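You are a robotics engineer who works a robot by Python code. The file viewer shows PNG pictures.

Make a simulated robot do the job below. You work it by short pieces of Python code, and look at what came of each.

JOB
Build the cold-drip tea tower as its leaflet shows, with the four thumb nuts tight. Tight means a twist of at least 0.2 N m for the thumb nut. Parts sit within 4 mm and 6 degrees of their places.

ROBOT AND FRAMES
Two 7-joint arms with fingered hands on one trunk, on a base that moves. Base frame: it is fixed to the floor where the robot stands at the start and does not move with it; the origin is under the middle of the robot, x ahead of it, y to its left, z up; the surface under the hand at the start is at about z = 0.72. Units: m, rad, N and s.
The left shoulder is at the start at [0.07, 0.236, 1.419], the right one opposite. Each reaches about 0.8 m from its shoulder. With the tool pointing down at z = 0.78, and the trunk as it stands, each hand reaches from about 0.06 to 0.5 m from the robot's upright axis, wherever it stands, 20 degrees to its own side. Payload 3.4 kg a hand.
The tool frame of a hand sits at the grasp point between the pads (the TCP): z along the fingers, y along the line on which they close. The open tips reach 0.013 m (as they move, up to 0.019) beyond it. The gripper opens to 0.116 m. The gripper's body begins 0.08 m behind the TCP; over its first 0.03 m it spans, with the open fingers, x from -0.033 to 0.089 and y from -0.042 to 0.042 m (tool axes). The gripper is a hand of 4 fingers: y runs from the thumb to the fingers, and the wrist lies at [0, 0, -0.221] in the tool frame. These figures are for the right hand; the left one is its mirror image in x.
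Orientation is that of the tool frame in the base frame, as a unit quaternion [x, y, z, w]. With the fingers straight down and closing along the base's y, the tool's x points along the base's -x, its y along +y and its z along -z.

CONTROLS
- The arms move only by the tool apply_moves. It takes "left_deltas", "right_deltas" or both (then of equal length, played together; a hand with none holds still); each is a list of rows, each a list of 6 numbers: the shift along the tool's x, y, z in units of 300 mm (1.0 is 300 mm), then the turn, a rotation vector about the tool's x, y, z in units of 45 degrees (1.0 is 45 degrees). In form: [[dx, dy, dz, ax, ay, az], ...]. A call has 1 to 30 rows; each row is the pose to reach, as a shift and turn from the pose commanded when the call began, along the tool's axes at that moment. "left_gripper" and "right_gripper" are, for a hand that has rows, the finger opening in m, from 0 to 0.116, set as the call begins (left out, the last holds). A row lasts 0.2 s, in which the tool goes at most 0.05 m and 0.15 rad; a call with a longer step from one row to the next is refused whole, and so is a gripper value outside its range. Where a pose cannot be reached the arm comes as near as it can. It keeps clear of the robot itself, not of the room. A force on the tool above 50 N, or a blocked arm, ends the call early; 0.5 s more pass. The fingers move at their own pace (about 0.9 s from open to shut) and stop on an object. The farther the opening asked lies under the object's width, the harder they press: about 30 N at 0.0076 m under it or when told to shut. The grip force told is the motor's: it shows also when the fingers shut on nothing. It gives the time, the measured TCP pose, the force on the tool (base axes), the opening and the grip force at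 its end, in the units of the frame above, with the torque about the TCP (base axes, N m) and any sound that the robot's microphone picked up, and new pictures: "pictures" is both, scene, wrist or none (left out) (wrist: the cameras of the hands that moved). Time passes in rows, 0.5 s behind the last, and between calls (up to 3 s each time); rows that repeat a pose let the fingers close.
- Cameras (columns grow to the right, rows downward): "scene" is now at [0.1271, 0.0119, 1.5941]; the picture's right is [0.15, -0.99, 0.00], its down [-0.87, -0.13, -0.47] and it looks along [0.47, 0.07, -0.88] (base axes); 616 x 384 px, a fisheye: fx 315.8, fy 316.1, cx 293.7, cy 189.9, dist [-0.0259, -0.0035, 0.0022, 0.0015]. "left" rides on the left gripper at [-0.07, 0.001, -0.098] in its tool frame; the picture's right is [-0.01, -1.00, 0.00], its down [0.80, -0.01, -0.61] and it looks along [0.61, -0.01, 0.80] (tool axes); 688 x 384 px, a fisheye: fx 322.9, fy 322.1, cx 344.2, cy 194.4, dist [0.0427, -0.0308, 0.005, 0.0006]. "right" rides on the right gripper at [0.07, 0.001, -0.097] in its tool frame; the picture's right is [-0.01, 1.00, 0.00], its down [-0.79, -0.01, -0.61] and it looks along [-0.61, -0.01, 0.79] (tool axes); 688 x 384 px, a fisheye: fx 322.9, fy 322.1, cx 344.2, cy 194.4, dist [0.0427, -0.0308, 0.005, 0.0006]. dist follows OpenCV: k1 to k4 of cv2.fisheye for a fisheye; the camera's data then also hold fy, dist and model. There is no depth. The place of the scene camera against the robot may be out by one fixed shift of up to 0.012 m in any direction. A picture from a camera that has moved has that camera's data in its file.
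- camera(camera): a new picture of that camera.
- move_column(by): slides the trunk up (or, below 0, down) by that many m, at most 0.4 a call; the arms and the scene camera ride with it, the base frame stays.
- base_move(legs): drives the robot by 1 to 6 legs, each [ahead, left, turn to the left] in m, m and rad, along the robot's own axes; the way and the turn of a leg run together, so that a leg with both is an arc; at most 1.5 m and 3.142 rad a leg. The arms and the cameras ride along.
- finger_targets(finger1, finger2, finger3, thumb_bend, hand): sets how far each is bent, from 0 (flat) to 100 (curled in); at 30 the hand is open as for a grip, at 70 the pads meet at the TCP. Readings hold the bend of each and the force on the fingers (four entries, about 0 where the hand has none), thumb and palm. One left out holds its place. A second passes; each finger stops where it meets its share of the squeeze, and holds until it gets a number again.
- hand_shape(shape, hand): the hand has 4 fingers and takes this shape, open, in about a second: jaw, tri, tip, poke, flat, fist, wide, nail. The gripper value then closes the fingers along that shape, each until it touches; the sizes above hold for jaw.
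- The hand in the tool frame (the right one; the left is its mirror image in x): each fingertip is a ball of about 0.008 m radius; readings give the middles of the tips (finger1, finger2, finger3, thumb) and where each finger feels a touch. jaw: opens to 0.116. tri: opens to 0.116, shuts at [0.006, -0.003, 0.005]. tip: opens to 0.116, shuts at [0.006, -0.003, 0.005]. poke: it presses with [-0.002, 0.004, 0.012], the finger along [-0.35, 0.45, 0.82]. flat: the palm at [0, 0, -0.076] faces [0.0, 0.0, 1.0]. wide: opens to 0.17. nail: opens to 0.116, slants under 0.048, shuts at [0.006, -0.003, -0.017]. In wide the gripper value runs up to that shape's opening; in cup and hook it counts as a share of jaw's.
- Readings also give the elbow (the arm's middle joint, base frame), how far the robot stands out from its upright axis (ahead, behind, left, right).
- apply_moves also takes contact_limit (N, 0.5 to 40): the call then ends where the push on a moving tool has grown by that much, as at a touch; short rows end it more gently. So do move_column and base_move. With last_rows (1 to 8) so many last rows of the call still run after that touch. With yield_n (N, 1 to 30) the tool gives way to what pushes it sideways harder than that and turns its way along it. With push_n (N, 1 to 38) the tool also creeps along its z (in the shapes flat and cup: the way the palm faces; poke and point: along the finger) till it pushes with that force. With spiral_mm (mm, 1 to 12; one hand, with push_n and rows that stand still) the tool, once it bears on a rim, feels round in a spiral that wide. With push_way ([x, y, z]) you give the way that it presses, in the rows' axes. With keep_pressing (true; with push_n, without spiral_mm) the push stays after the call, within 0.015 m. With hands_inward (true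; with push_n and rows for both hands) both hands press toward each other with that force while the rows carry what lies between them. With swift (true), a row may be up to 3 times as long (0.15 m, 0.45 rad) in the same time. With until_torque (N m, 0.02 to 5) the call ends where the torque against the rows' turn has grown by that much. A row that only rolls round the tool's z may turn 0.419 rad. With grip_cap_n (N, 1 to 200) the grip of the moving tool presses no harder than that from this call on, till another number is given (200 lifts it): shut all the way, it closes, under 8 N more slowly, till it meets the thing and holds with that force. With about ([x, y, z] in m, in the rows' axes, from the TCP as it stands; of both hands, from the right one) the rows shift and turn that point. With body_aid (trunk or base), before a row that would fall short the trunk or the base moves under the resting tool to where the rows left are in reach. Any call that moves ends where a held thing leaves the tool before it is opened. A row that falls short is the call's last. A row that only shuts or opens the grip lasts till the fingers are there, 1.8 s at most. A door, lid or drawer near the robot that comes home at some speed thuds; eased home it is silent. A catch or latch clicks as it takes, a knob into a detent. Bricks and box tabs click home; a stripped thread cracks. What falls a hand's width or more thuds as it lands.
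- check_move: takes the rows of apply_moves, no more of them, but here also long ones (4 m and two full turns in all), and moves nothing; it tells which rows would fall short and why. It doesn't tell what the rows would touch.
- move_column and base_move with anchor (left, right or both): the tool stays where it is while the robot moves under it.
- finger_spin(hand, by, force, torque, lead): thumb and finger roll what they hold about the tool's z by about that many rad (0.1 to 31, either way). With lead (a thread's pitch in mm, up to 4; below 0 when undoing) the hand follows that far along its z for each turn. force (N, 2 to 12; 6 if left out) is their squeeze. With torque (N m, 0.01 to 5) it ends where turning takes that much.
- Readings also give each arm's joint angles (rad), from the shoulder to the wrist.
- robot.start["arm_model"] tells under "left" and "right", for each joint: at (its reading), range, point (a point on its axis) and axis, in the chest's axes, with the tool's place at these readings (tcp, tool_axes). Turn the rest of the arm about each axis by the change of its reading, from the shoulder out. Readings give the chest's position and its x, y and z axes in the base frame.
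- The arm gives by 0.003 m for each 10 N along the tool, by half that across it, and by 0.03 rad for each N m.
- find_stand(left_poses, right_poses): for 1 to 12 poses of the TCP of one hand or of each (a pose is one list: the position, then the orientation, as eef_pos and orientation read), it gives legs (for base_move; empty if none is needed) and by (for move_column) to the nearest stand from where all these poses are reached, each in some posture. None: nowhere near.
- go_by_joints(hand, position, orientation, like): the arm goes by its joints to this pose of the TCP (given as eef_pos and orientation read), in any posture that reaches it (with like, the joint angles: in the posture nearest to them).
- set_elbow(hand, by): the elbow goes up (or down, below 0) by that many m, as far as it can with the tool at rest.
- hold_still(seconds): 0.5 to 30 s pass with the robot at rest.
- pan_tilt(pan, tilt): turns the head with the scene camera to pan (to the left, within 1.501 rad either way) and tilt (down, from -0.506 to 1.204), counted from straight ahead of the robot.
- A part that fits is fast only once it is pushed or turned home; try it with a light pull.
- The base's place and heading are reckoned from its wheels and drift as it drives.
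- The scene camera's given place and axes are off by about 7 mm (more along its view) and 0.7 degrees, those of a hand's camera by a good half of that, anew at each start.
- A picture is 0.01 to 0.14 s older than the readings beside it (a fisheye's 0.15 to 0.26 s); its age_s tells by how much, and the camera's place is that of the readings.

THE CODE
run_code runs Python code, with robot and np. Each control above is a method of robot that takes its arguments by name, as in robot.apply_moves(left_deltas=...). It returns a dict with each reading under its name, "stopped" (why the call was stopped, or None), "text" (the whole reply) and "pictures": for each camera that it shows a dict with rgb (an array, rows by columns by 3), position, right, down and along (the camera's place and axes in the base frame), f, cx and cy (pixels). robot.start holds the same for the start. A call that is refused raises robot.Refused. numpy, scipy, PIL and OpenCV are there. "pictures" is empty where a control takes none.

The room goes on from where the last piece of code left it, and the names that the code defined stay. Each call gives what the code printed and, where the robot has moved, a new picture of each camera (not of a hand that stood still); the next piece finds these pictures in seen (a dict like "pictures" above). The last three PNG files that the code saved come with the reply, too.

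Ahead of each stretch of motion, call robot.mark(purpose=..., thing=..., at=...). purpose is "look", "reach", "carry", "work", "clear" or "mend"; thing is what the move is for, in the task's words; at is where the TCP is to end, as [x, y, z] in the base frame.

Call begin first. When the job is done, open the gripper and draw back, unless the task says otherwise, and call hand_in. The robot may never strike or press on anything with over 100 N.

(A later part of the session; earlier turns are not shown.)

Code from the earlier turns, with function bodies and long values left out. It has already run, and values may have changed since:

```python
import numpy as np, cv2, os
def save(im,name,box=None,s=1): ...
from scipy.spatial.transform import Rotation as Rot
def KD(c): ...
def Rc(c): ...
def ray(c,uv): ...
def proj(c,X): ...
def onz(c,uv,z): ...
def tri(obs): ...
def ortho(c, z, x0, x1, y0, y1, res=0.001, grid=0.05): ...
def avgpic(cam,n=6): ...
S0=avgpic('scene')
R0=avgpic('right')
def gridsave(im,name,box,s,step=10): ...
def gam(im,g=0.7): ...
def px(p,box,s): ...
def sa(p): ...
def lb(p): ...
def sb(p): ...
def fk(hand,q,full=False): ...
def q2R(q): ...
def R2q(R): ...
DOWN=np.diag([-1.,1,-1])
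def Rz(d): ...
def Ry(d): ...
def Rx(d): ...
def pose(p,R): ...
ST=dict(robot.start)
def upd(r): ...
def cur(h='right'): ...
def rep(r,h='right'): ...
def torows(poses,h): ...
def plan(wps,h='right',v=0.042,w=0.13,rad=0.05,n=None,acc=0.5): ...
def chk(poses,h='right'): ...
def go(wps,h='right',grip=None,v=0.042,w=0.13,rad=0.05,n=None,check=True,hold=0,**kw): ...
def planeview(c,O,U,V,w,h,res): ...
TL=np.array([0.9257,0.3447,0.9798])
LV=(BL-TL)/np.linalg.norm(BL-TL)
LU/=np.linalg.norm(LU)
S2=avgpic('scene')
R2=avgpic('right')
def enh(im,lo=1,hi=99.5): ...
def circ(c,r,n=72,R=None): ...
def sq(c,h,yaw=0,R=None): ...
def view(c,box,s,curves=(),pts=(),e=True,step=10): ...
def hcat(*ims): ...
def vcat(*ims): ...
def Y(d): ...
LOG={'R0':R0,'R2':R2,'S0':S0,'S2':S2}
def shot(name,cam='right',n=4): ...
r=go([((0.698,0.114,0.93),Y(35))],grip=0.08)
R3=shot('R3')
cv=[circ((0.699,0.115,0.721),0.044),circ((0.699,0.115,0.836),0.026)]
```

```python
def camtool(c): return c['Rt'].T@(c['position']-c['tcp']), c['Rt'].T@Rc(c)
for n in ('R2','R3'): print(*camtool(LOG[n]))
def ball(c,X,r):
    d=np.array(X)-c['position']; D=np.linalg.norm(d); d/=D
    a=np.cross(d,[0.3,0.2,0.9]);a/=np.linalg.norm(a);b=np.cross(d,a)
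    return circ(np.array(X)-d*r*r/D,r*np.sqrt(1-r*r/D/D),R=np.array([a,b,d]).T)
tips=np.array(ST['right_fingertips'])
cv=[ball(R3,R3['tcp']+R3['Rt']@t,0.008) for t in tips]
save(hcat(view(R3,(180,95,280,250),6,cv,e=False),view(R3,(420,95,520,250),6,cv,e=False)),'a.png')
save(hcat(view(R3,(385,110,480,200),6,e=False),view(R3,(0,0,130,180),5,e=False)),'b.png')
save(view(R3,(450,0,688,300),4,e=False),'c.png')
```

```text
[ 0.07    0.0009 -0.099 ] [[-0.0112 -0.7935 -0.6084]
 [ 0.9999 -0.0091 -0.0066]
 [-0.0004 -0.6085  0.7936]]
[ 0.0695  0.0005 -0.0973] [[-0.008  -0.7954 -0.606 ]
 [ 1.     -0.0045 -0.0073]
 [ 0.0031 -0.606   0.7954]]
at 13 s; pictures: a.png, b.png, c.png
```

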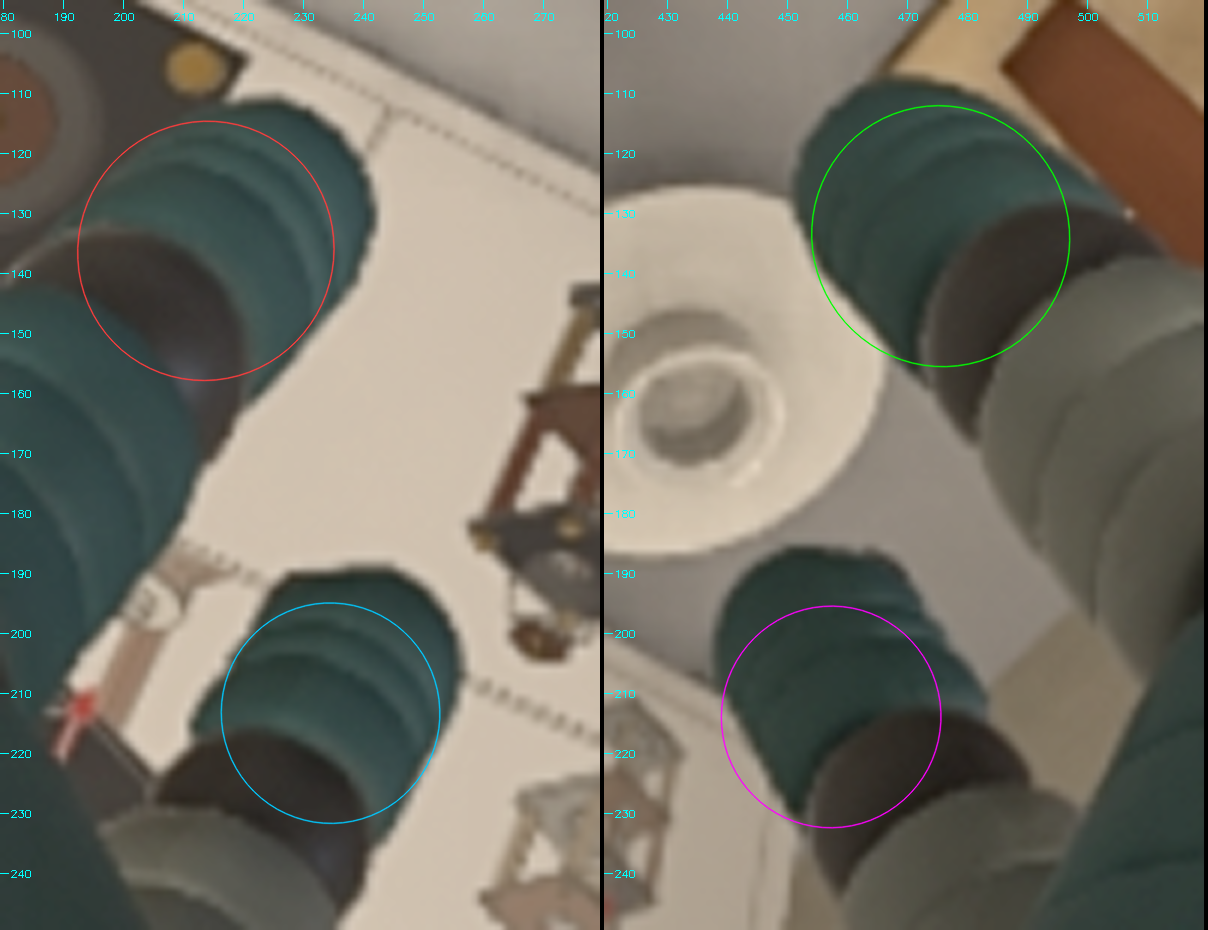

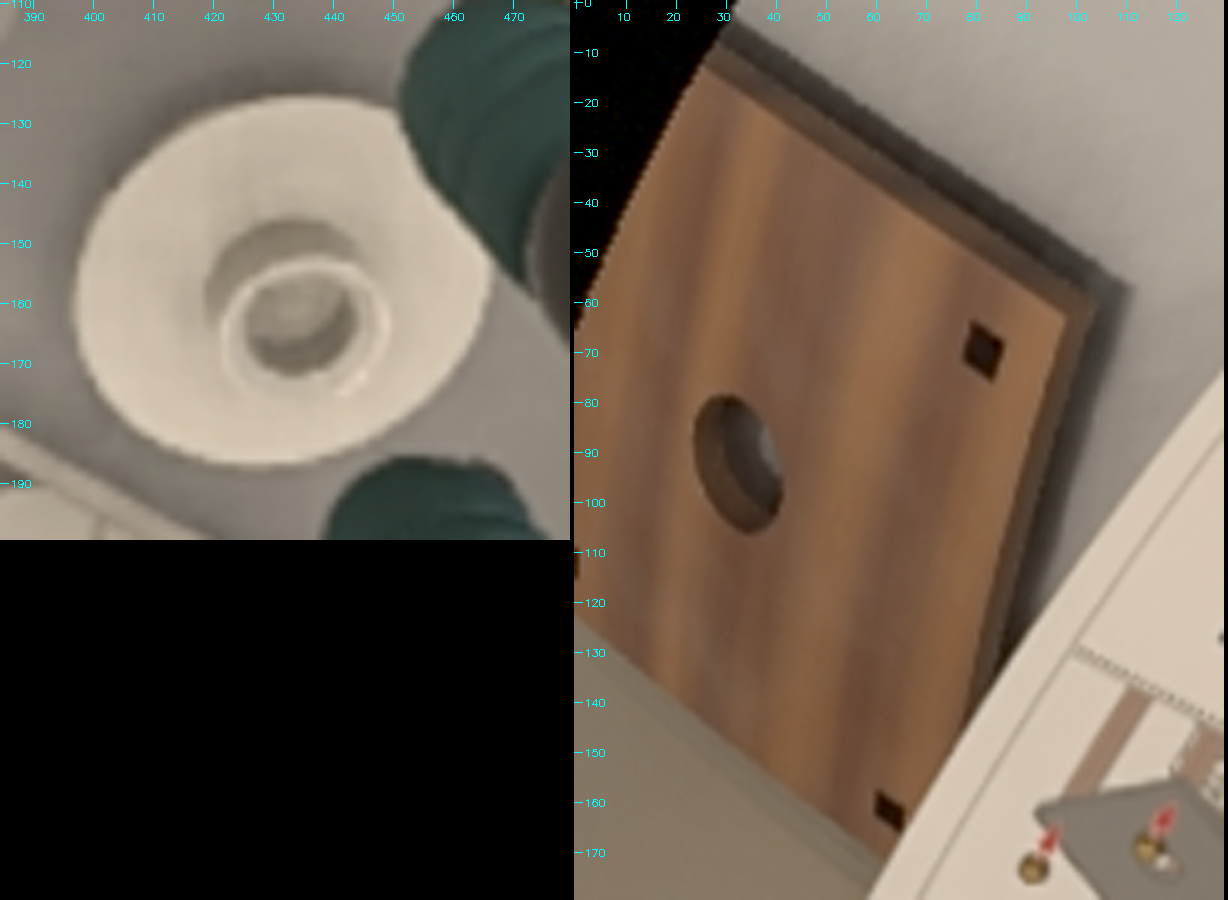

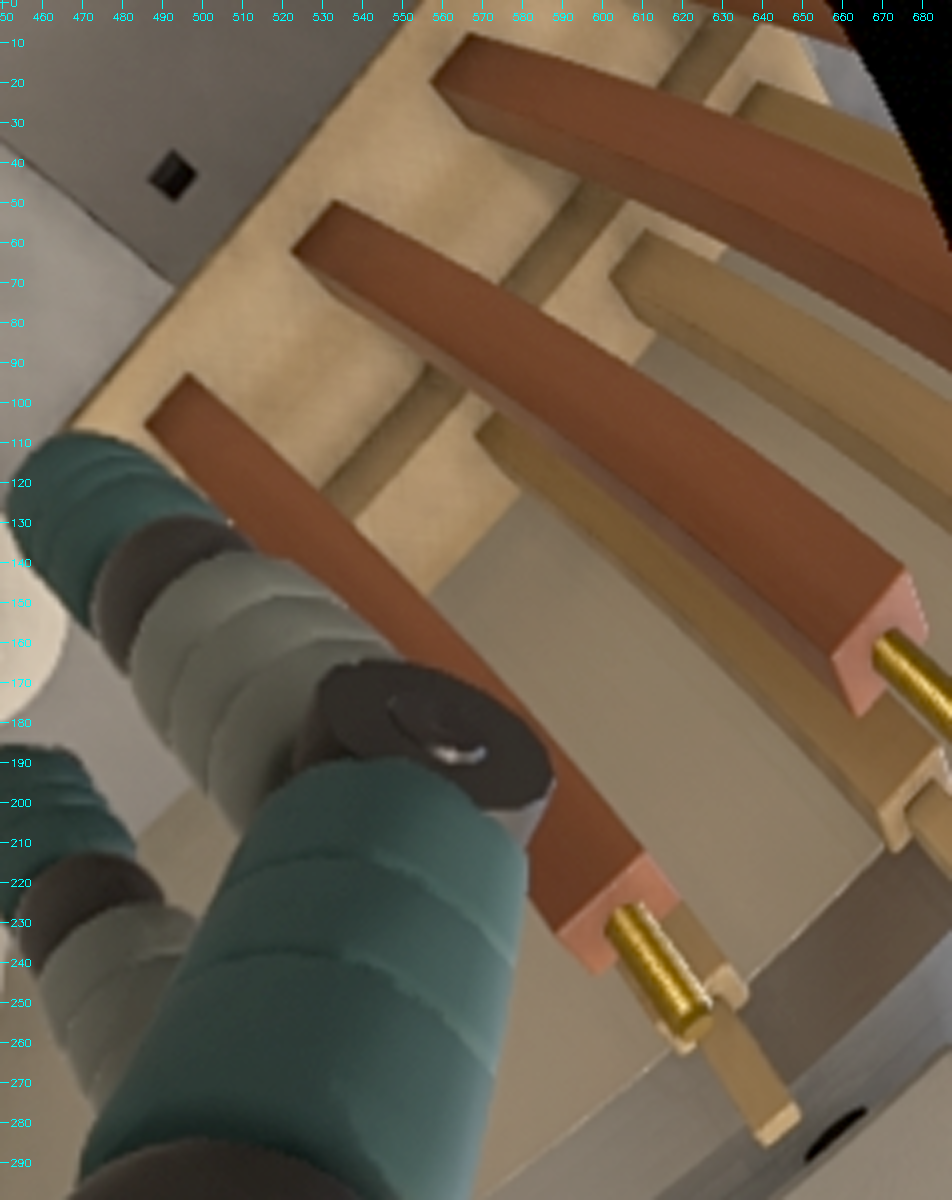

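```python
CAMP=np.array([0.0698,0.0007,-0.0973]); CAMR=Rot.from_matrix(np.array([camtool(LOG[n])[1] for n in ('R2','R3')]+[q2R(robot.start['right_orientation']).T@Rc(R0)])).mean().as_matrix()
CT=[]
TRUE={}
def upd(r):
    for k,v in r.items():
        if k not in('pictures','text'): ST[k]=v
    c=robot.camera(camera='right')['pictures']['right']
    R=Rc(c)@CAMR.T; p=c['position']-R@CAMP; TRUE['right']=(p,R)
    Rr=q2R(ST['right_orientation']); CT.append((Rr.T@(c['position']-np.array(ST['right_eef_pos'])),Rr.T@Rc(c)))
    return r
def cur(h='right'):
    if h in TRUE: return TRUE[h][0].copy(),TRUE[h][1].copy()
    return np.array(ST[h+'_eef_pos'],float),q2R(ST[h+'_orientation'])
upd({})
def still(n=1,h='right',grip=None,**kw):
    a={h+'_deltas':[[0.]*6]*n}
    if grip is not None: a[h+'_gripper']=grip
    r=upd(robot.apply_moves(**a,**kw)); rep(r,h); return r
def fing(h='right'): print({k:v for k,v in ST.items() if k.startswith(h) and any(s in k for s in('finger','bend','touch','shape'))})
robot.mark(purpose='reach',thing='carafe',at=[0.700,0.115,0.831])
r=go([((0.700,0.1155,0.831),Y(35))],v=0.03)
r=still(1,grip=0.0,grip_cap_n=10); print(r['text']); R4=shot('R4')
```

```text
stopped None | p [0.6977 0.1148 0.8298] rv [-0.1  0.1 34.9] F [-0.9, 0.0, 0.4] T [-0.02, 0.02, -0.03] gap 0.0805 grip 0.0 elbow [0.5099, -0.1258, 1.083] t 14.5
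stopped None | p [0.6983 0.1143 0.8308] rv [-0.1  0.  34.9] F [-0.1, -0.2, 0.0] T [0.02, -0.02, 0.01] gap 0.0328 grip 7.8 elbow [0.5112, -0.128, 1.0851] t 16.9
clock: 16.9
left_eef_pos: [0.2028, 0.6253, 0.8885]
left_orientation: [-0.177, 0.984, -0.001, -0.001]
left_wrist_force: [-0.6, -0.1, -0.1]
left_mean force: [-0.18, 0.02, 0.1]
left_ft_torque: [0.04, 0.0, -0.05]
left_finger_gap: 0.1161
left_grip_force: 0.1
left_shape: jaw
left_bend: [30.0, 30.0, 30.0, 30.0]
left_finger forces: [0.0, 0.0, 0.0, 0.0, 0.0, 0.0]
left_fingertips: [[-0.0189, 0.0659, 0.0049], [0.0191, 0.0656, 0.0046], [0.0192, -0.0662, 0.0051], [-0.0186, -0.0665, 0.0057]]
left_joint angles: [0.061, 2.21, -1.042, 2.412, -1.778, 0.485, -0.991]
left_elbow: [0.0608, 0.6252, 1.3851]
right_eef_pos: [0.6973, 0.1142, 0.8303]
right_orientation: [-0.299, 0.954, -0.001, 0.0]
right_wrist_force: [-0.1, -0.2, 0.0]
right_mean force: [-0.14, -0.11, 0.03]
right_ft_torque: [0.02, -0.02, 0.01]
right_finger_gap: 0.0328
right_grip_force: 7.8
right_shape: jaw
right_bend: [60.0, 57.0, 58.0, 60.0]
right_finger forces: [5.0, 6.8, 6.4, 0.0, 5.5, 0.0]
right_fingertips: [[0.0189, 0.0224, 0.0039], [-0.0187, 0.0267, 0.0037], [-0.0191, -0.0267, 0.004], [0.0189, -0.022, 0.0042]]
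right_touch: [[0.0134, 0.0195, 0.0037], [-0.0148, 0.0221, 0.0038], [-0.0165, -0.0209, 0.004], [0.015, -0.0173, 0.0041]]
right_joint angles: [0.752, 0.695, -0.988, 1.499, 0.976, -1.517, -1.187]
right_elbow: [0.5112, -0.128, 1.0851]
right joints allow a turn about the tool's z of: [4.887, -1.92]
trunk travel left (down, up): [-0.746, 0.194]
robot x, y, heading: [0.1519, 0.1606, 0.354]
stands out: [0.545, 0.263, 0.538, 0.469]
chest position: [0.1546, 0.1608, 1.2392]
chest axes: [[0.9375, 0.3479, -0.0021], [-0.3479, 0.9375, -0.0005], [0.0018, 0.0012, 1.0]]
head pan, tilt: [-0.501, 1.0]
at 17 s; pictures: scene, right
```

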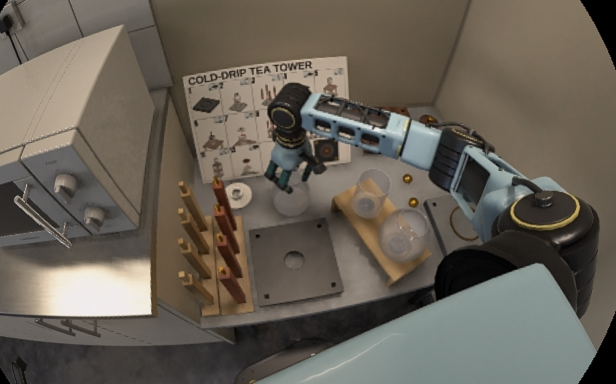

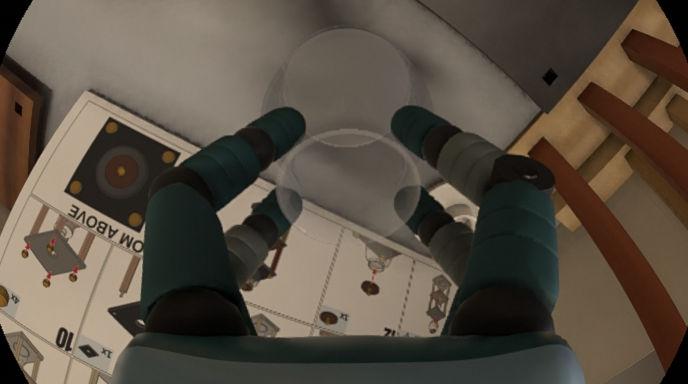

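```python
def upd(r,pred=None):
    for k,v in r.items():
        if k not in('pictures','text'): ST[k]=v
    c=robot.camera(camera='right')['pictures']['right']
    R=Rc(c)@CAMR.T; p=c['position']-R@CAMP
    Rr=q2R(ST['right_orientation']); pr=np.array(ST['right_eef_pos'])
    CT.append((Rr.T@(c['position']-pr),Rr.T@Rc(c)))
    p=(p+pr)/2; R=Rot.from_matrix(np.array([R,Rr])).mean().as_matrix()
    if pred is not None and not r.get('stopped'):
        dp=p-pred[0]; dr=Rot.from_matrix(R@pred[1].T).as_rotvec()
        if np.linalg.norm(dp)<0.003 and np.linalg.norm(dr)<0.012:
            p=pred[0]+0.5*dp; R=Rot.from_rotvec(0.5*dr).as_matrix()@pred[1]
    TRUE['right']=(p,R)
    return r
def go(wps,h='right',grip=None,v=0.042,w=0.13,rad=0.05,n=None,check=True,hold=0,**kw):
    poses=plan(wps,h,v,w,rad,n); poses+= [poses[-1]]*hold
    if check:
        t=chk(poses,h)
        if 'fall short: row' in t: raise RuntimeError(t)
    while poses:
        k=len(poses) if len(poses)<=30 else min(30,(len(poses)+1)//2)
        a={h+'_deltas':torows(poses[:k],h)}; last=poses[k-1]; poses=poses[k:]
        if grip is not None: a[h+'_gripper']=grip; grip=None
        r=upd(robot.apply_moves(**a,**kw),last if h=='right' else cur())
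        if r['stopped']: break
    rep(r,h); return r
def still(n=1,h='right',grip=None,**kw):
    a={h+'_deltas':[[0.]*6]*n}
    if grip is not None: a[h+'_gripper']=grip
    r=upd(robot.apply_moves(**a,**kw),cur()); rep(r,h); return r
robot.mark(purpose='carry',thing='carafe',at=[0.54,-0.335,0.856])
r=go([((0.70,0.114,0.94),Y(35)),((0.735,-0.05,0.985),Y(20)),((0.66,-0.26,0.97),Y(5)),((0.54,-0.333,0.91),Y(0))],rad=0.07)
R5=shot('R5'); fing()
```

```text
stopped None | p [ 0.5412 -0.3334  0.9093] rv [0.2 0.1 0.1] F [0.6, -0.5, -2.4] T [-0.03, 0.01, -0.01] gap 0.0308 grip 10.4 elbow [0.3236, -0.2902, 1.3428] t 22.0
{'right_finger_gap': 0.0308, 'right_shape': 'jaw', 'right_bend': [61.0, 57.0, 58.0, 61.0], 'right_finger forces': [10.0, 11.9, 10.1, 0.0, 8.6, 0.0], 'right_fingertips': [[0.0183, 0.0216, 0.0037], [-0.0191, 0.0253, 0.0044], [-0.0191, -0.0267, 0.004], [0.019, -0.0212, 0.0035]], 'right_touch': [[0.0128, 0.0186, 0.0032], [-0.0157, 0.0221, 0.0036], [-0.0174, -0.0201, 0.0039], [0.0159, -0.0165, 0.0043]]}
at 22 s; pictures: scene, right
```

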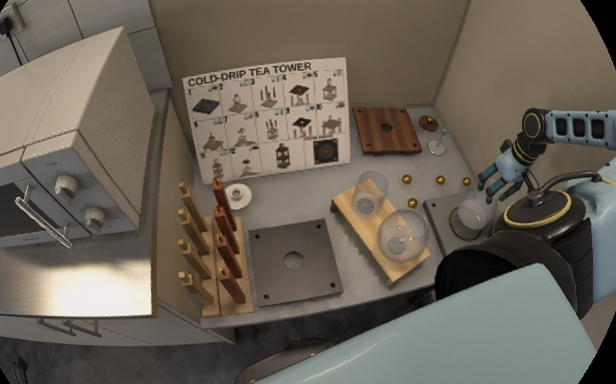

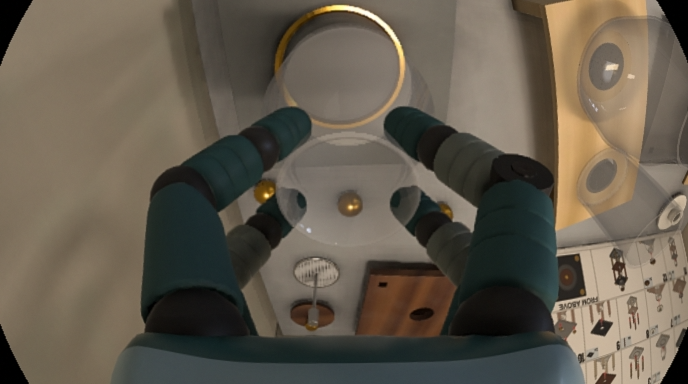

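```python
from scipy.optimize import least_squares
def goldmask(im):
    im=im.astype(float); return (im[...,0]-im[...,2])/(im.sum(2)+30)
def fitring(c,z,c0,rmax=0.07,rmin=0.035,th=0.17):
    m=goldmask(c['rgb']); vv,uu=np.nonzero(m>th); X=onz(c,np.c_[uu,vv],z)[:,:2]
    d=np.linalg.norm(X-c0,axis=1); k=(d<rmax)&(d>rmin); X=X[k]
    s=least_squares(lambda p:np.linalg.norm(X-p[:2],axis=1)-p[2],[*c0,0.05],loss='soft_l1',f_scale=0.002)
    return s.x,len(X),np.std(s.fun)
for z in (0.74,0.745,0.75): print(z,fitring(R0,z,[0.535,-0.337]),fitring(R5,z,[0.54,-0.335],th=0.12))
p,R=cur()
cc=p+R@np.array([-0.003,0,0.110])
f=fitring(R5,0.746,[0.54,-0.335],th=0.12)[0]
cv=[circ(cc,0.044),circ((f[0],f[1],0.746),f[2]),circ(p+R@np.array([-0.003,0,-0.007]),0.0265)]
save(hcat(view(R5,(255,0,440,250),4,cv),view(R5,(255,0,440,250),4)),'a.png'); print(cc)
save(view(R5,(490,0,688,260),4,e=False),'b.png')
```

```text
0.74 (array([ 0.5412, -0.3366,  0.0511]), 1315, np.float64(0.00229039778071336)) (array([ 0.5455, -0.3379,  0.0517]), 2101, np.float64(0.0021289138118643163))
0.745 (array([ 0.5388, -0.3365,  0.0504]), 1315, np.float64(0.00226066778699595)) (array([ 0.5442, -0.3378,  0.0507]), 2101, np.float64(0.002088783109783315))
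0.75 (array([ 0.5365, -0.3365,  0.0498]), 1315, np.float64(0.0022309377944990877)) (array([ 0.5428, -0.3378,  0.0497]), 2101, np.float64(0.002048653876591781))
[ 0.544  -0.3331  0.7993]
at 22 s; pictures: a.png, b.png
```

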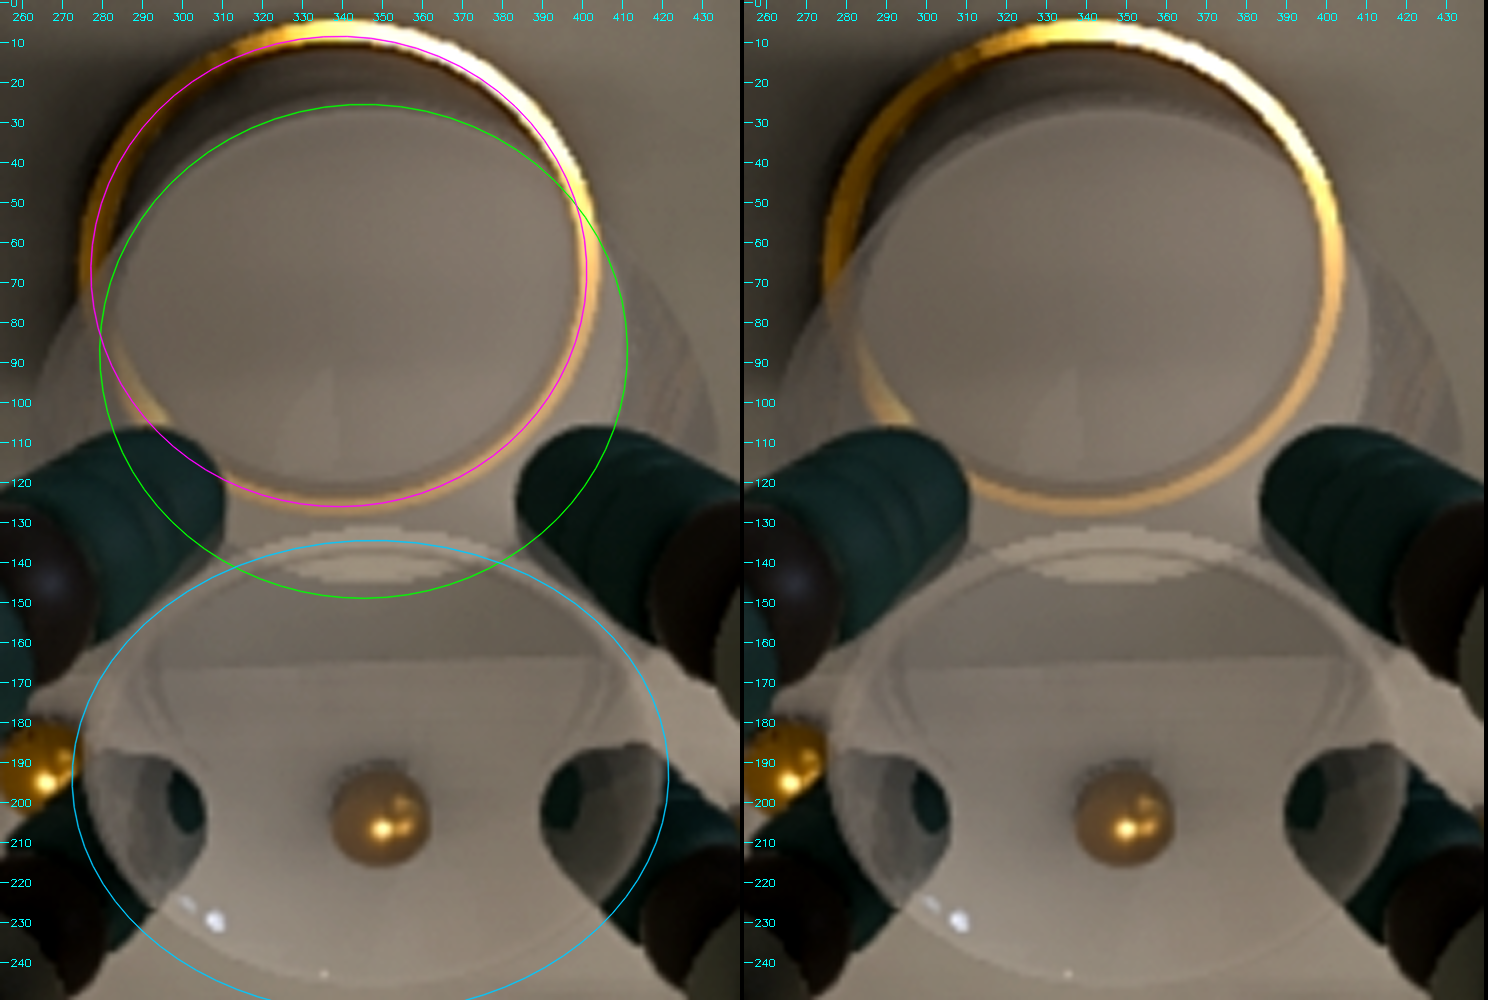

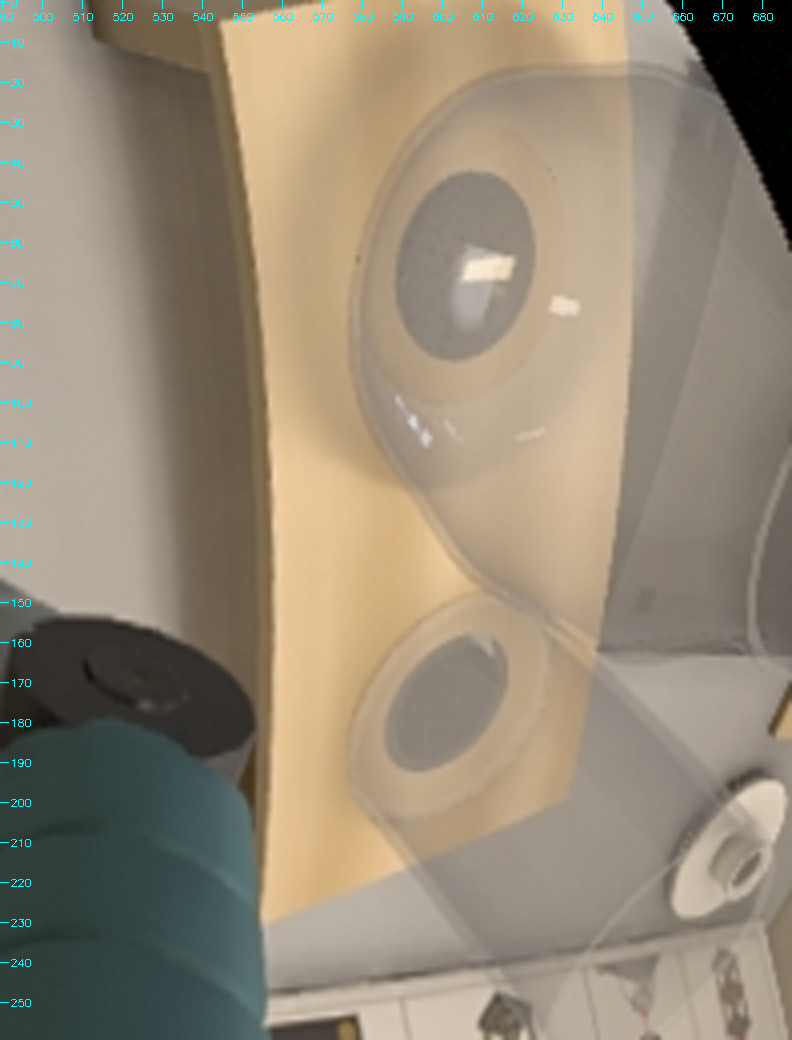

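```python
p,R=cur(); t=p+np.array([-0.0006,-0.0047,0])
r=go([((t[0],t[1],0.885),Y(0)),((t[0],t[1],0.866),Y(0))],v=0.025)
r=go([((t[0],t[1],0.848),Y(0))],v=0.003,contact_limit=3)
R6=shot('R6'); fing()
p,R=cur(); f=fitring(R6,0.749,[0.54,-0.335],th=0.12); print(f)
cv=[circ(p+R@np.array([-0.003,0,0.110]),0.044),circ((f[0][0],f[0][1],0.749),f[0][2])]
save(hcat(view(R6,(250,0,440,180),4,cv),view(R6,(250,0,440,180),4)),'a.png')
```

```text
stopped None | p [ 0.5409 -0.3376  0.8654] rv [0.2 0.1 0.1] F [-0.3, 0.7, -2.1] T [0.01, 0.01, 0.04] gap 0.0308 grip 9.8 elbow [0.3468, -0.3, 1.3152] t 23.2
stopped stopped in row 5 (right hand): the force on the tool changed by as much as was asked; the commanded pose now lies on the row's line, as far along as the tool got | p [ 0.5407 -0.3379  0.8583] rv [0.1 0.1 0.2] F [-0.5, 0.4, -1.4] T [-0.02, -0.02, -0.02] gap 0.0304 grip 9.5 elbow [0.3489, -0.2991, 1.318] t 24.8
{'right_finger_gap': 0.0304, 'right_shape': 'jaw', 'right_bend': [61.0, 57.0, 58.0, 61.0], 'right_finger forces': [10.3, 12.4, 10.3, 0.0, 8.6, 0.0], 'right_fingertips': [[0.0183, 0.0216, 0.0037], [-0.0191, 0.0253, 0.0044], [-0.0192, -0.0251, 0.0034], [0.0188, -0.0195, 0.0043]], 'right_touch': [[0.0143, 0.0183, 0.003], [-0.0155, 0.0213, 0.0036], [-0.0164, -0.0206, 0.0039], [0.0156, -0.0156, 0.0038]]}
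(array([ 0.5409, -0.3367,  0.0497]), 2819, np.float64(0.0021350473663878126))
at 25 s; pictures: scene, right, a.png
```

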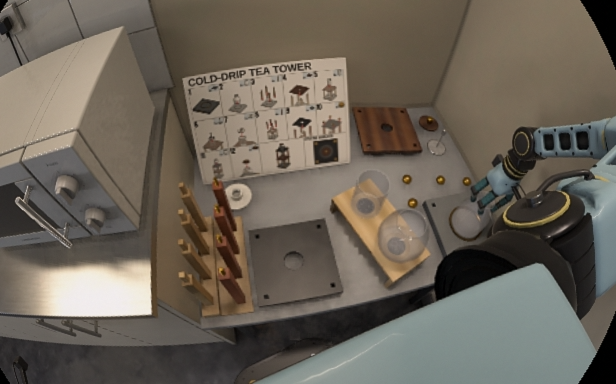

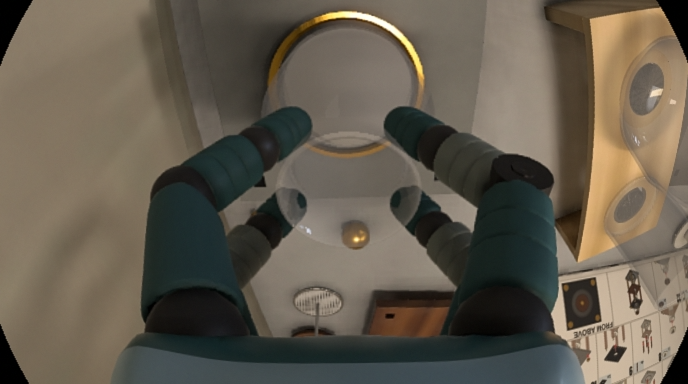

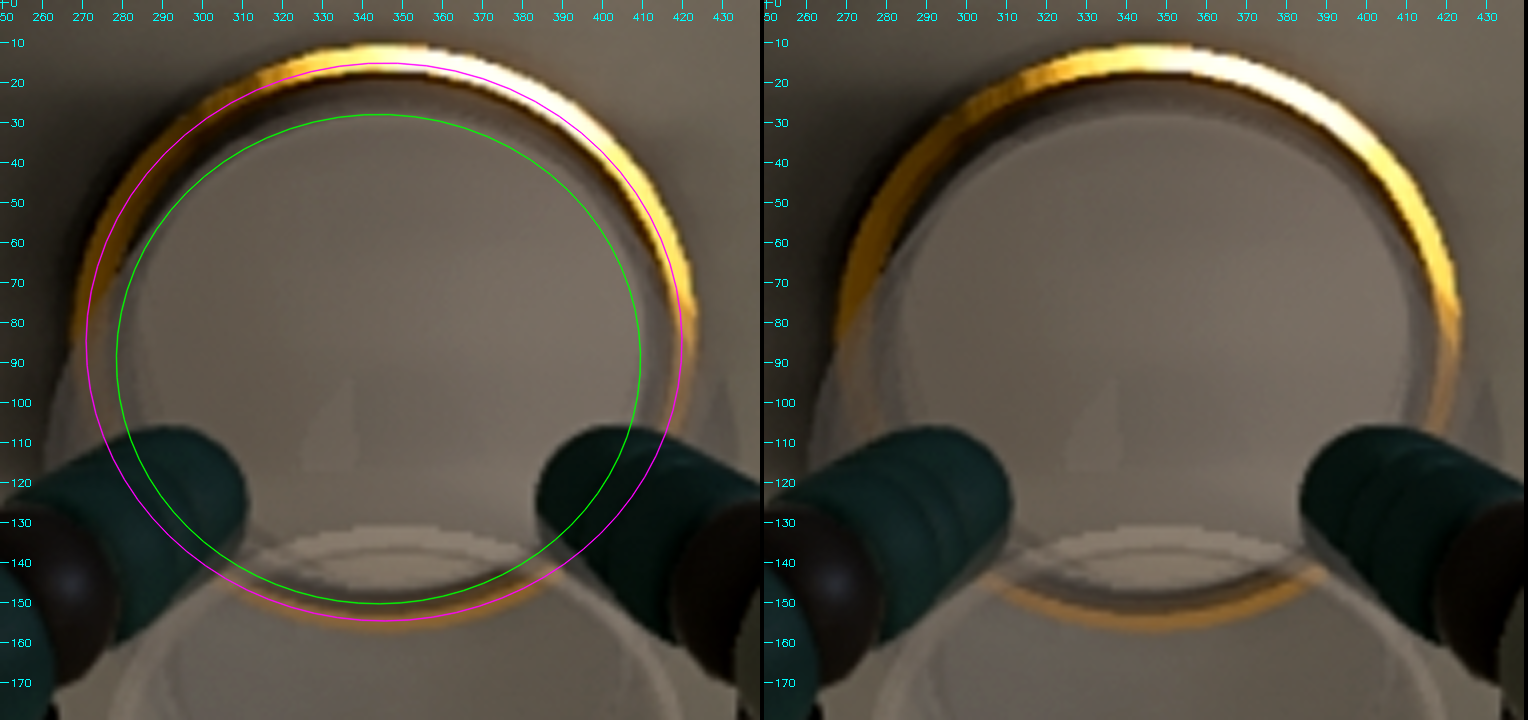

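```python
robot.mark(purpose='clear',thing='carafe',at=[0.495,-0.32,0.96])
r=still(1,grip=0.065)
p,R=cur()
r=go([(p+[0,0,0.05],Y(0)),((0.495,-0.32,0.96),Y(0))])
R7=shot('R7')
robot.mark(purpose='reach',thing='lower post',at=[0.455,0.33,0.885])
r=upd(robot.hand_shape(shape='tri',hand='right'),cur()); fing(); R8=shot('R8')
save(view(R7,(230,0,500,200),5,e=False),'a.png')
```

```text
stopped None | p [ 0.5408 -0.3378  0.8584] rv [0.1 0.1 0.2] F [-0.1, 0.1, -0.9] T [0.01, 0.01, -0.02] gap 0.0665 grip 0.1 elbow [0.3489, -0.2991, 1.318] t 25.9
stopped None | p [ 0.495  -0.3188  0.9595] rv [-0.1 -0.2 -0.1] F [0.6, 0.0, 0.4] T [0.03, -0.02, -0.02] gap 0.066 grip 0.1 elbow [0.2737, -0.2698, 1.3864] t 27.4
{'right_finger_gap': 0.1159, 'right_shape': 'tri', 'right_bend': [30.0, 30.0, 30.0, 27.0], 'right_finger forces': [0.0, 0.0, 0.0, 0.0, 0.1, 0.0], 'right_fingertips': [[0.0187, 0.0652, 0.005], [-0.019, 0.0648, 0.0054], [-0.0194, -0.0649, 0.005], [0.0189, -0.0657, 0.0045]], 'right_touch': [[0.0143, 0.0183, 0.003], [-0.0155, 0.0213, 0.0036], [-0.0164, -0.0206, 0.0039], [0.0156, -0.0156, 0.0038]]}
at 28 s; pictures: scene, right, a.png
```

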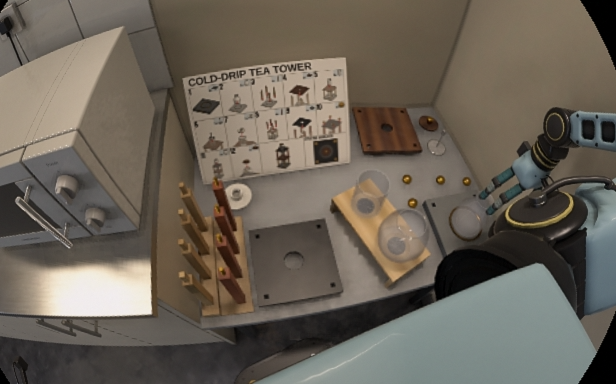

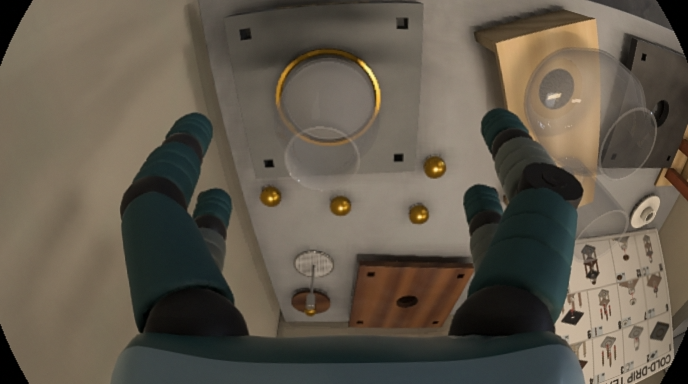

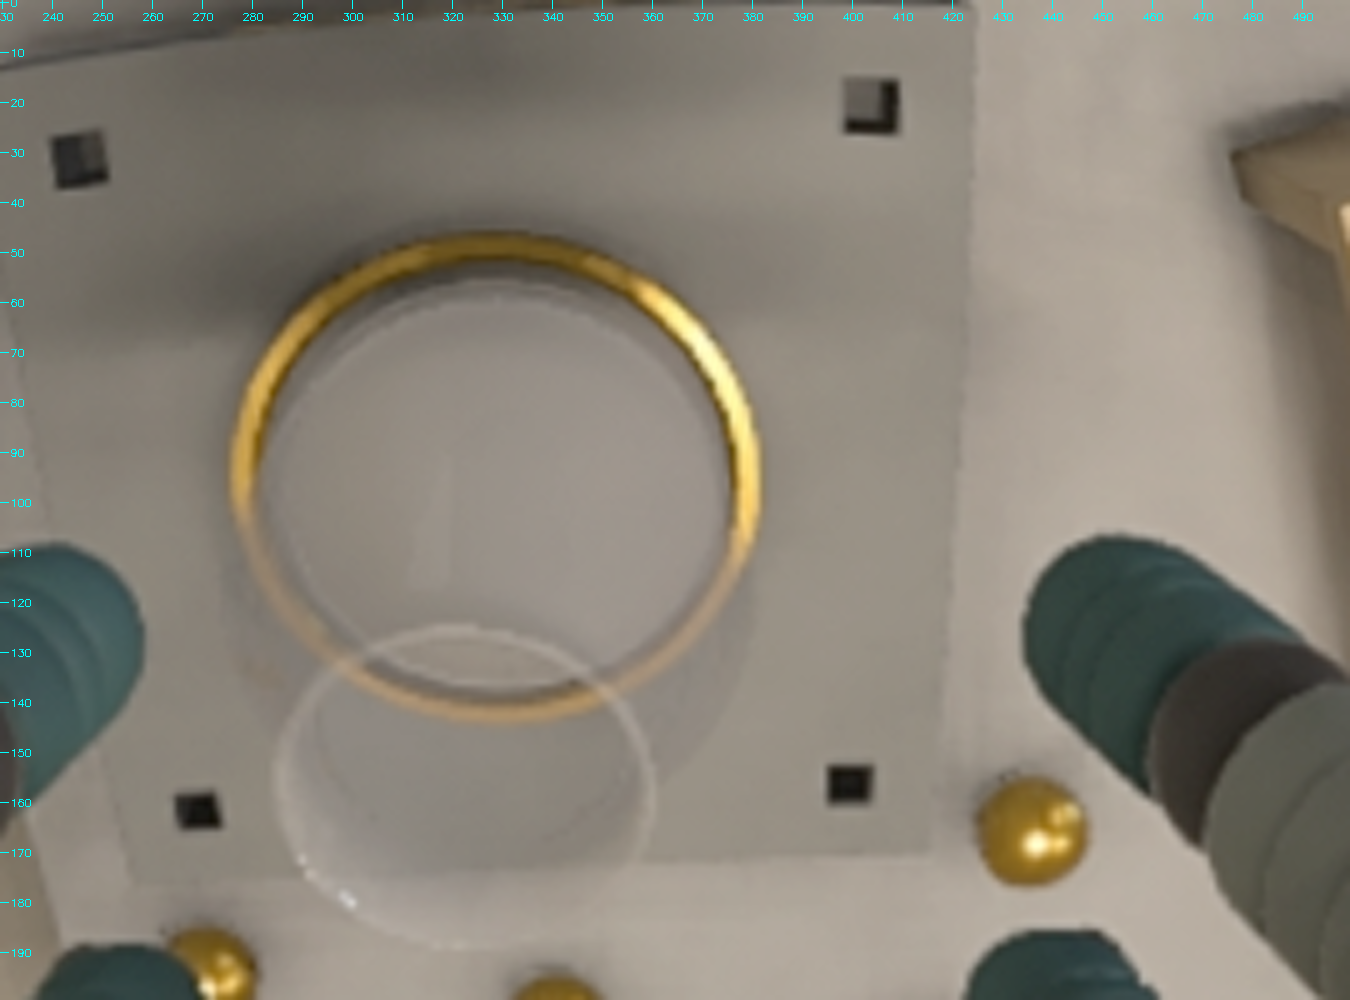

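```python
def p5(p): return px(p,(230,0),5)
holes={'NR':[(50,136),(104,131),(108,184),(55,190)],'NL':[(843,77),(899,79),(899,135),(843,133)],'FR':[(175,794),(219,792),(223,828),(179,830)],'FL':[(828,766),(873,765),(872,803),(827,804)]}
for z in (0.744,0.747,0.75):
    H={k:onz(R7,[p5(a) for a in v],z) for k,v in holes.items()}
    C={k:v.mean(0) for k,v in H.items()}
    print(z,{k:v[:2] for k,v in C.items()},[round(np.linalg.norm(C[a]-C[b]),4) for a,b in(('NR','NL'),('NL','FL'),('FL','FR'),('FR','NR'))])
print([[round(np.linalg.norm(v[i]-v[i-1]),4) for i in range(4)] for v in H.values()])
print(fitring(R7,0.749,[0.54,-0.335],th=0.12))
def c4(p): return px(p,(450,0),4)
def s25(p): return px(p,(0,0),2.5)
print('light4 top',tri([(R3,c4((778,1124))),(S2,s25((455,459)))]))
print('red4 top',tri([(R3,c4((697,1022))),(S2,s25((539,443)))]))
print('red4 sh',tri([(R3,c4((620,913))),(S2,s25((545,459)))]))
print(onz(S2,[s25(a) for a in((456,686),(454,603),(453,527),(455,459))],0.935))
print(onz(S2,[s25(a) for a in((553,674),(548,590),(543,514),(539,443))],0.94))
gridsave(gam(S2['rgb']),'a.png',(165,165,265,325),7)
save(view(R2,(510,0,688,220),5,e=False),'b.png')
```

```text
0.744 {'NR': array([ 0.4684, -0.4114]), 'NL': array([ 0.4629, -0.262 ]), 'FR': array([ 0.6174, -0.4061]), 'FL': array([ 0.6128, -0.2567])} [np.float64(0.1495), np.float64(0.1499), np.float64(0.1494), np.float64(0.1491)]
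0.747 {'NR': array([ 0.468 , -0.4105]), 'NL': array([ 0.4626, -0.2626]), 'FR': array([ 0.6155, -0.4052]), 'FL': array([ 0.611 , -0.2573])} [np.float64(0.148), np.float64(0.1485), np.float64(0.148), np.float64(0.1477)]
0.75 {'NR': array([ 0.4675, -0.4096]), 'NL': array([ 0.4622, -0.2631]), 'FR': array([ 0.6137, -0.4044]), 'FL': array([ 0.6091, -0.2579])} [np.float64(0.1466), np.float64(0.1471), np.float64(0.1466), np.float64(0.1462)]
[[np.float64(0.0106), np.float64(0.0106), np.float64(0.0104), np.float64(0.0105)], [np.float64(0.0106), np.float64(0.0103), np.float64(0.0107), np.float64(0.0104)], [np.float64(0.0097), np.float64(0.0103), np.float64(0.0096), np.float64(0.0104)], [np.float64(0.0099), np.float64(0.0101), np.float64(0.01), np.float64(0.0102)]]
(array([ 0.5403, -0.3341,  0.0507]), 1729, np.float64(0.002045550170591575))
light4 top (array([0.6384, 0.3352, 0.9367]), [0.0029, 0.0029])
red4 top (array([0.6407, 0.2664, 0.9395]), [0.0026, 0.0026])
red4 sh (array([0.6412, 0.2664, 0.9162]), [0.0023, 0.0023])
[[0.4523 0.329  0.935 ]
 [0.5137 0.3306 0.935 ]
 [0.5753 0.3331 0.935 ]
 [0.6362 0.3345 0.935 ]]
[[0.4531 0.2604 0.94  ]
 [0.5137 0.261  0.94  ]
 [0.5741 0.2629 0.94  ]
 [0.6371 0.2653 0.94  ]]
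at 28 s; pictures: a.png, b.png
```

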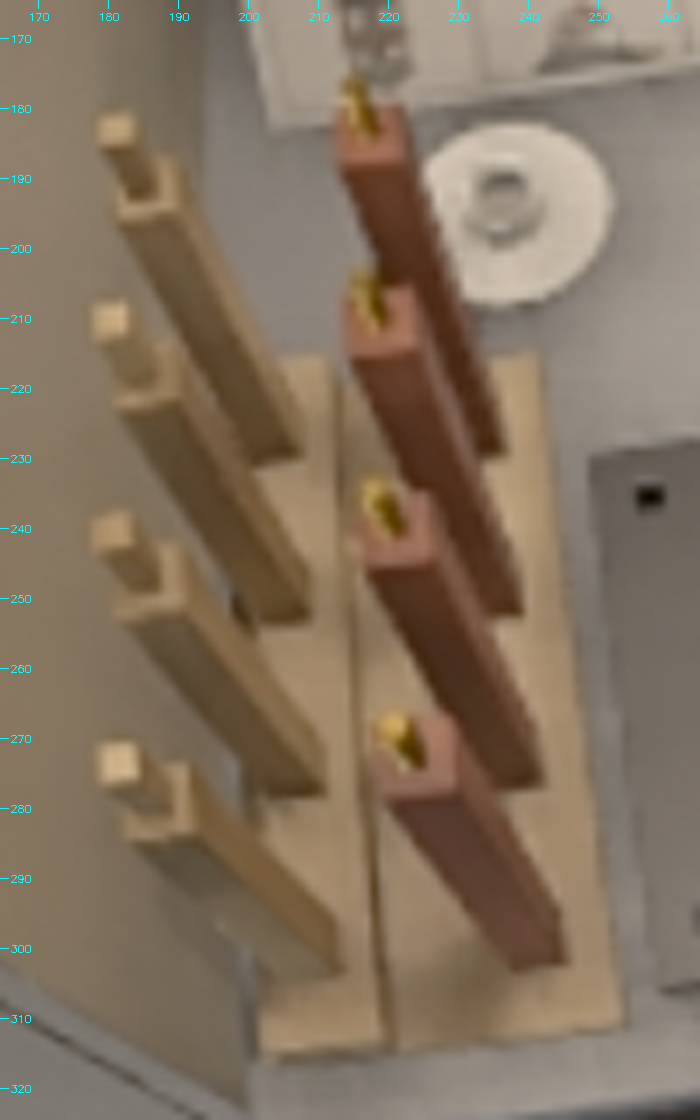

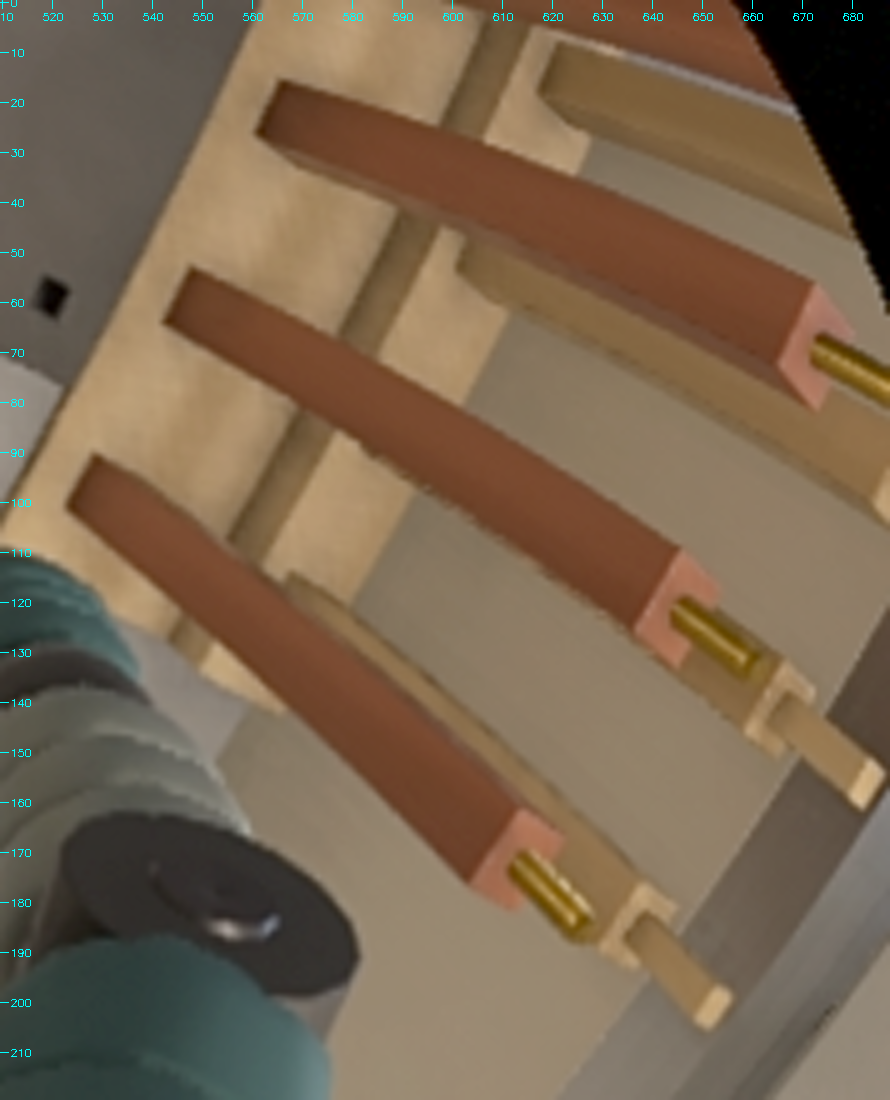

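```python
r=go([((0.53,-0.08,1.0),Y(1)),((0.48,0.22,1.0),Y(1.7)),((0.452,0.33,0.965),Y(1.7))],grip=0.042,rad=0.12)
fing(); R9=shot('R9'); print(ST['right_joint angles'],ST['chest position'])
save(view(R9,(230,0,560,260),4.5,e=False),'a.png')
```

```text
Traceback (most recent call last):
  File "code19", line 2, in <module>
    r=go([((0.53,-0.08,1.0),Y(1)),((0.48,0.22,1.0),Y(1.7)),((0.452,0.33,0.965),Y(1.7))],grip=0.042,rad=0.12)
  File "code14", line 20, in go
    if 'fall short: row' in t: raise RuntimeError(t)
                               ^^^^^^^^^^^^^^^^^^^^^
RuntimeError: right hand would fall short: row 7, 8, 9, 10, 11, 12, 13, 14, 15, 16, 17, 18 (row 7: joint 4 at its end (1 is at the shoulder); short by 0.043 m and 0.0 rad; another posture of the arm reaches the last pose; with body_aid the robot looks for a place from which the rows are in reach)
at 28 s; pictures: scene
```

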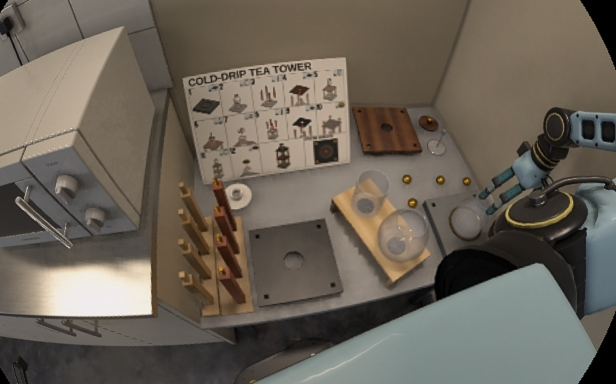

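```python
q=np.array(ST['right_joint angles']); print(q)
for q4 in (0.035,0.3,0.5,1,2,2.513):
    qq=q.copy();qq[3]=q4; t,Rt,pts,ax=fk('right',qq,True); print(q4,np.linalg.norm(pts[5]-pts[1]))
def chest(): return np.array(ST['chest position']),np.array(ST['chest axes']).T
cp,cR=chest(); t,Rt,pts,ax=fk('right',q,True); print(cp+pts@cR.T, cp+cR@t)
for wps in ([((0.63,-0.15,0.99),Y(1)),((0.60,0.15,0.99),Y(1.7)),((0.452,0.33,0.965),Y(1.7))],
            [((0.68,-0.15,0.99),Y(1)),((0.64,0.15,0.99),Y(1.7)),((0.452,0.33,0.965),Y(1.7))],
            [((0.66,-0.15,0.99),Y(1)),((0.64,0.15,0.99),Y(1.7)),((0.635,0.335,0.965),Y(1.7)),((0.635,0.335,0.885),Y(1.7))],
            [((0.66,-0.15,0.99),Y(1)),((0.60,0.15,0.99),Y(1.7)),((0.514,0.335,0.965),Y(1.7)),((0.514,0.335,0.885),Y(1.7))]):
    print(chk(plan(wps,rad=0.12)))
```

```text
[ 0.639  2.388 -1.477  2.068  1.981 -0.773 -1.669]
0.035 0.5779375915752722
0.3 0.5791178616840342
0.5 0.5732986711586596
1 0.534029270816371
2 0.3608301598478079
2.513 0.23457788278355032
[[ 0.2763  0.0242  1.2423]
 [ 0.2996 -0.0385  1.2422]
 [ 0.2855 -0.1036  1.2901]
 [ 0.2732 -0.2702  1.388 ]
 [ 0.3465 -0.3042  1.327 ]
 [ 0.4911 -0.319   1.1805]
 [ 0.4915 -0.319   1.1255]] [ 0.493  -0.3189  0.9591]
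every row is in reach
every row is in reach
every row is in reach
every row is in reach
at 28 s; pictures: scene
```

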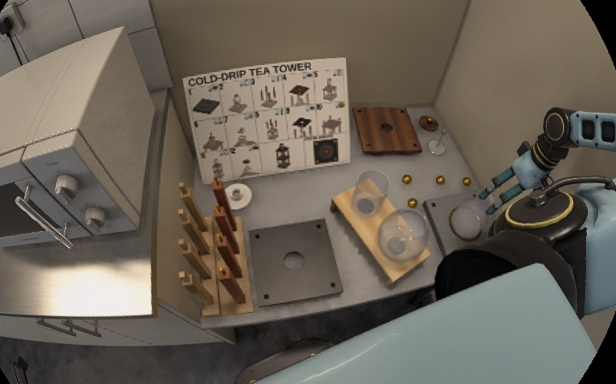

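```python
r=go([((0.64,-0.15,0.99),Y(1)),((0.61,0.15,0.99),Y(1.7)),((0.452,0.33,0.968),Y(1.7))],grip=0.042,rad=0.15)
fing(); R9=shot('R9'); print(ST['right_joint angles'],ST['chest position'])
save(view(R9,(230,0,560,260),4.5,e=False),'a.png')
```

```text
stopped None | p [0.4527 0.3303 0.9674] rv [-0.   0.1  1.7] F [0.3, 0.4, 0.0] T [0.02, -0.02, -0.01] gap 0.0412 grip 0.0 elbow [0.5497, 0.0419, 1.1478] t 33.6
{'right_finger_gap': 0.0412, 'right_shape': 'tri', 'right_bend': [56.0, 56.0, 56.0, 56.0], 'right_finger forces': [0.0, 0.1, 0.1, 0.0, 0.1, 0.0], 'right_fingertips': [[0.0181, 0.0288, 0.0051], [-0.0188, 0.0289, 0.0047], [-0.0191, -0.0292, 0.0052], [0.0184, -0.0286, 0.0048]], 'right_touch': [[0.0143, 0.0183, 0.003], [-0.0155, 0.0213, 0.0036], [-0.0164, -0.0206, 0.0039], [0.0156, -0.0156, 0.0038]]}
[1.206, 0.148, -1.429, 1.827, 1.239, -1.738, 0.38] [0.1555, 0.1628, 1.2428]
at 34 s; pictures: scene, right, a.png
```

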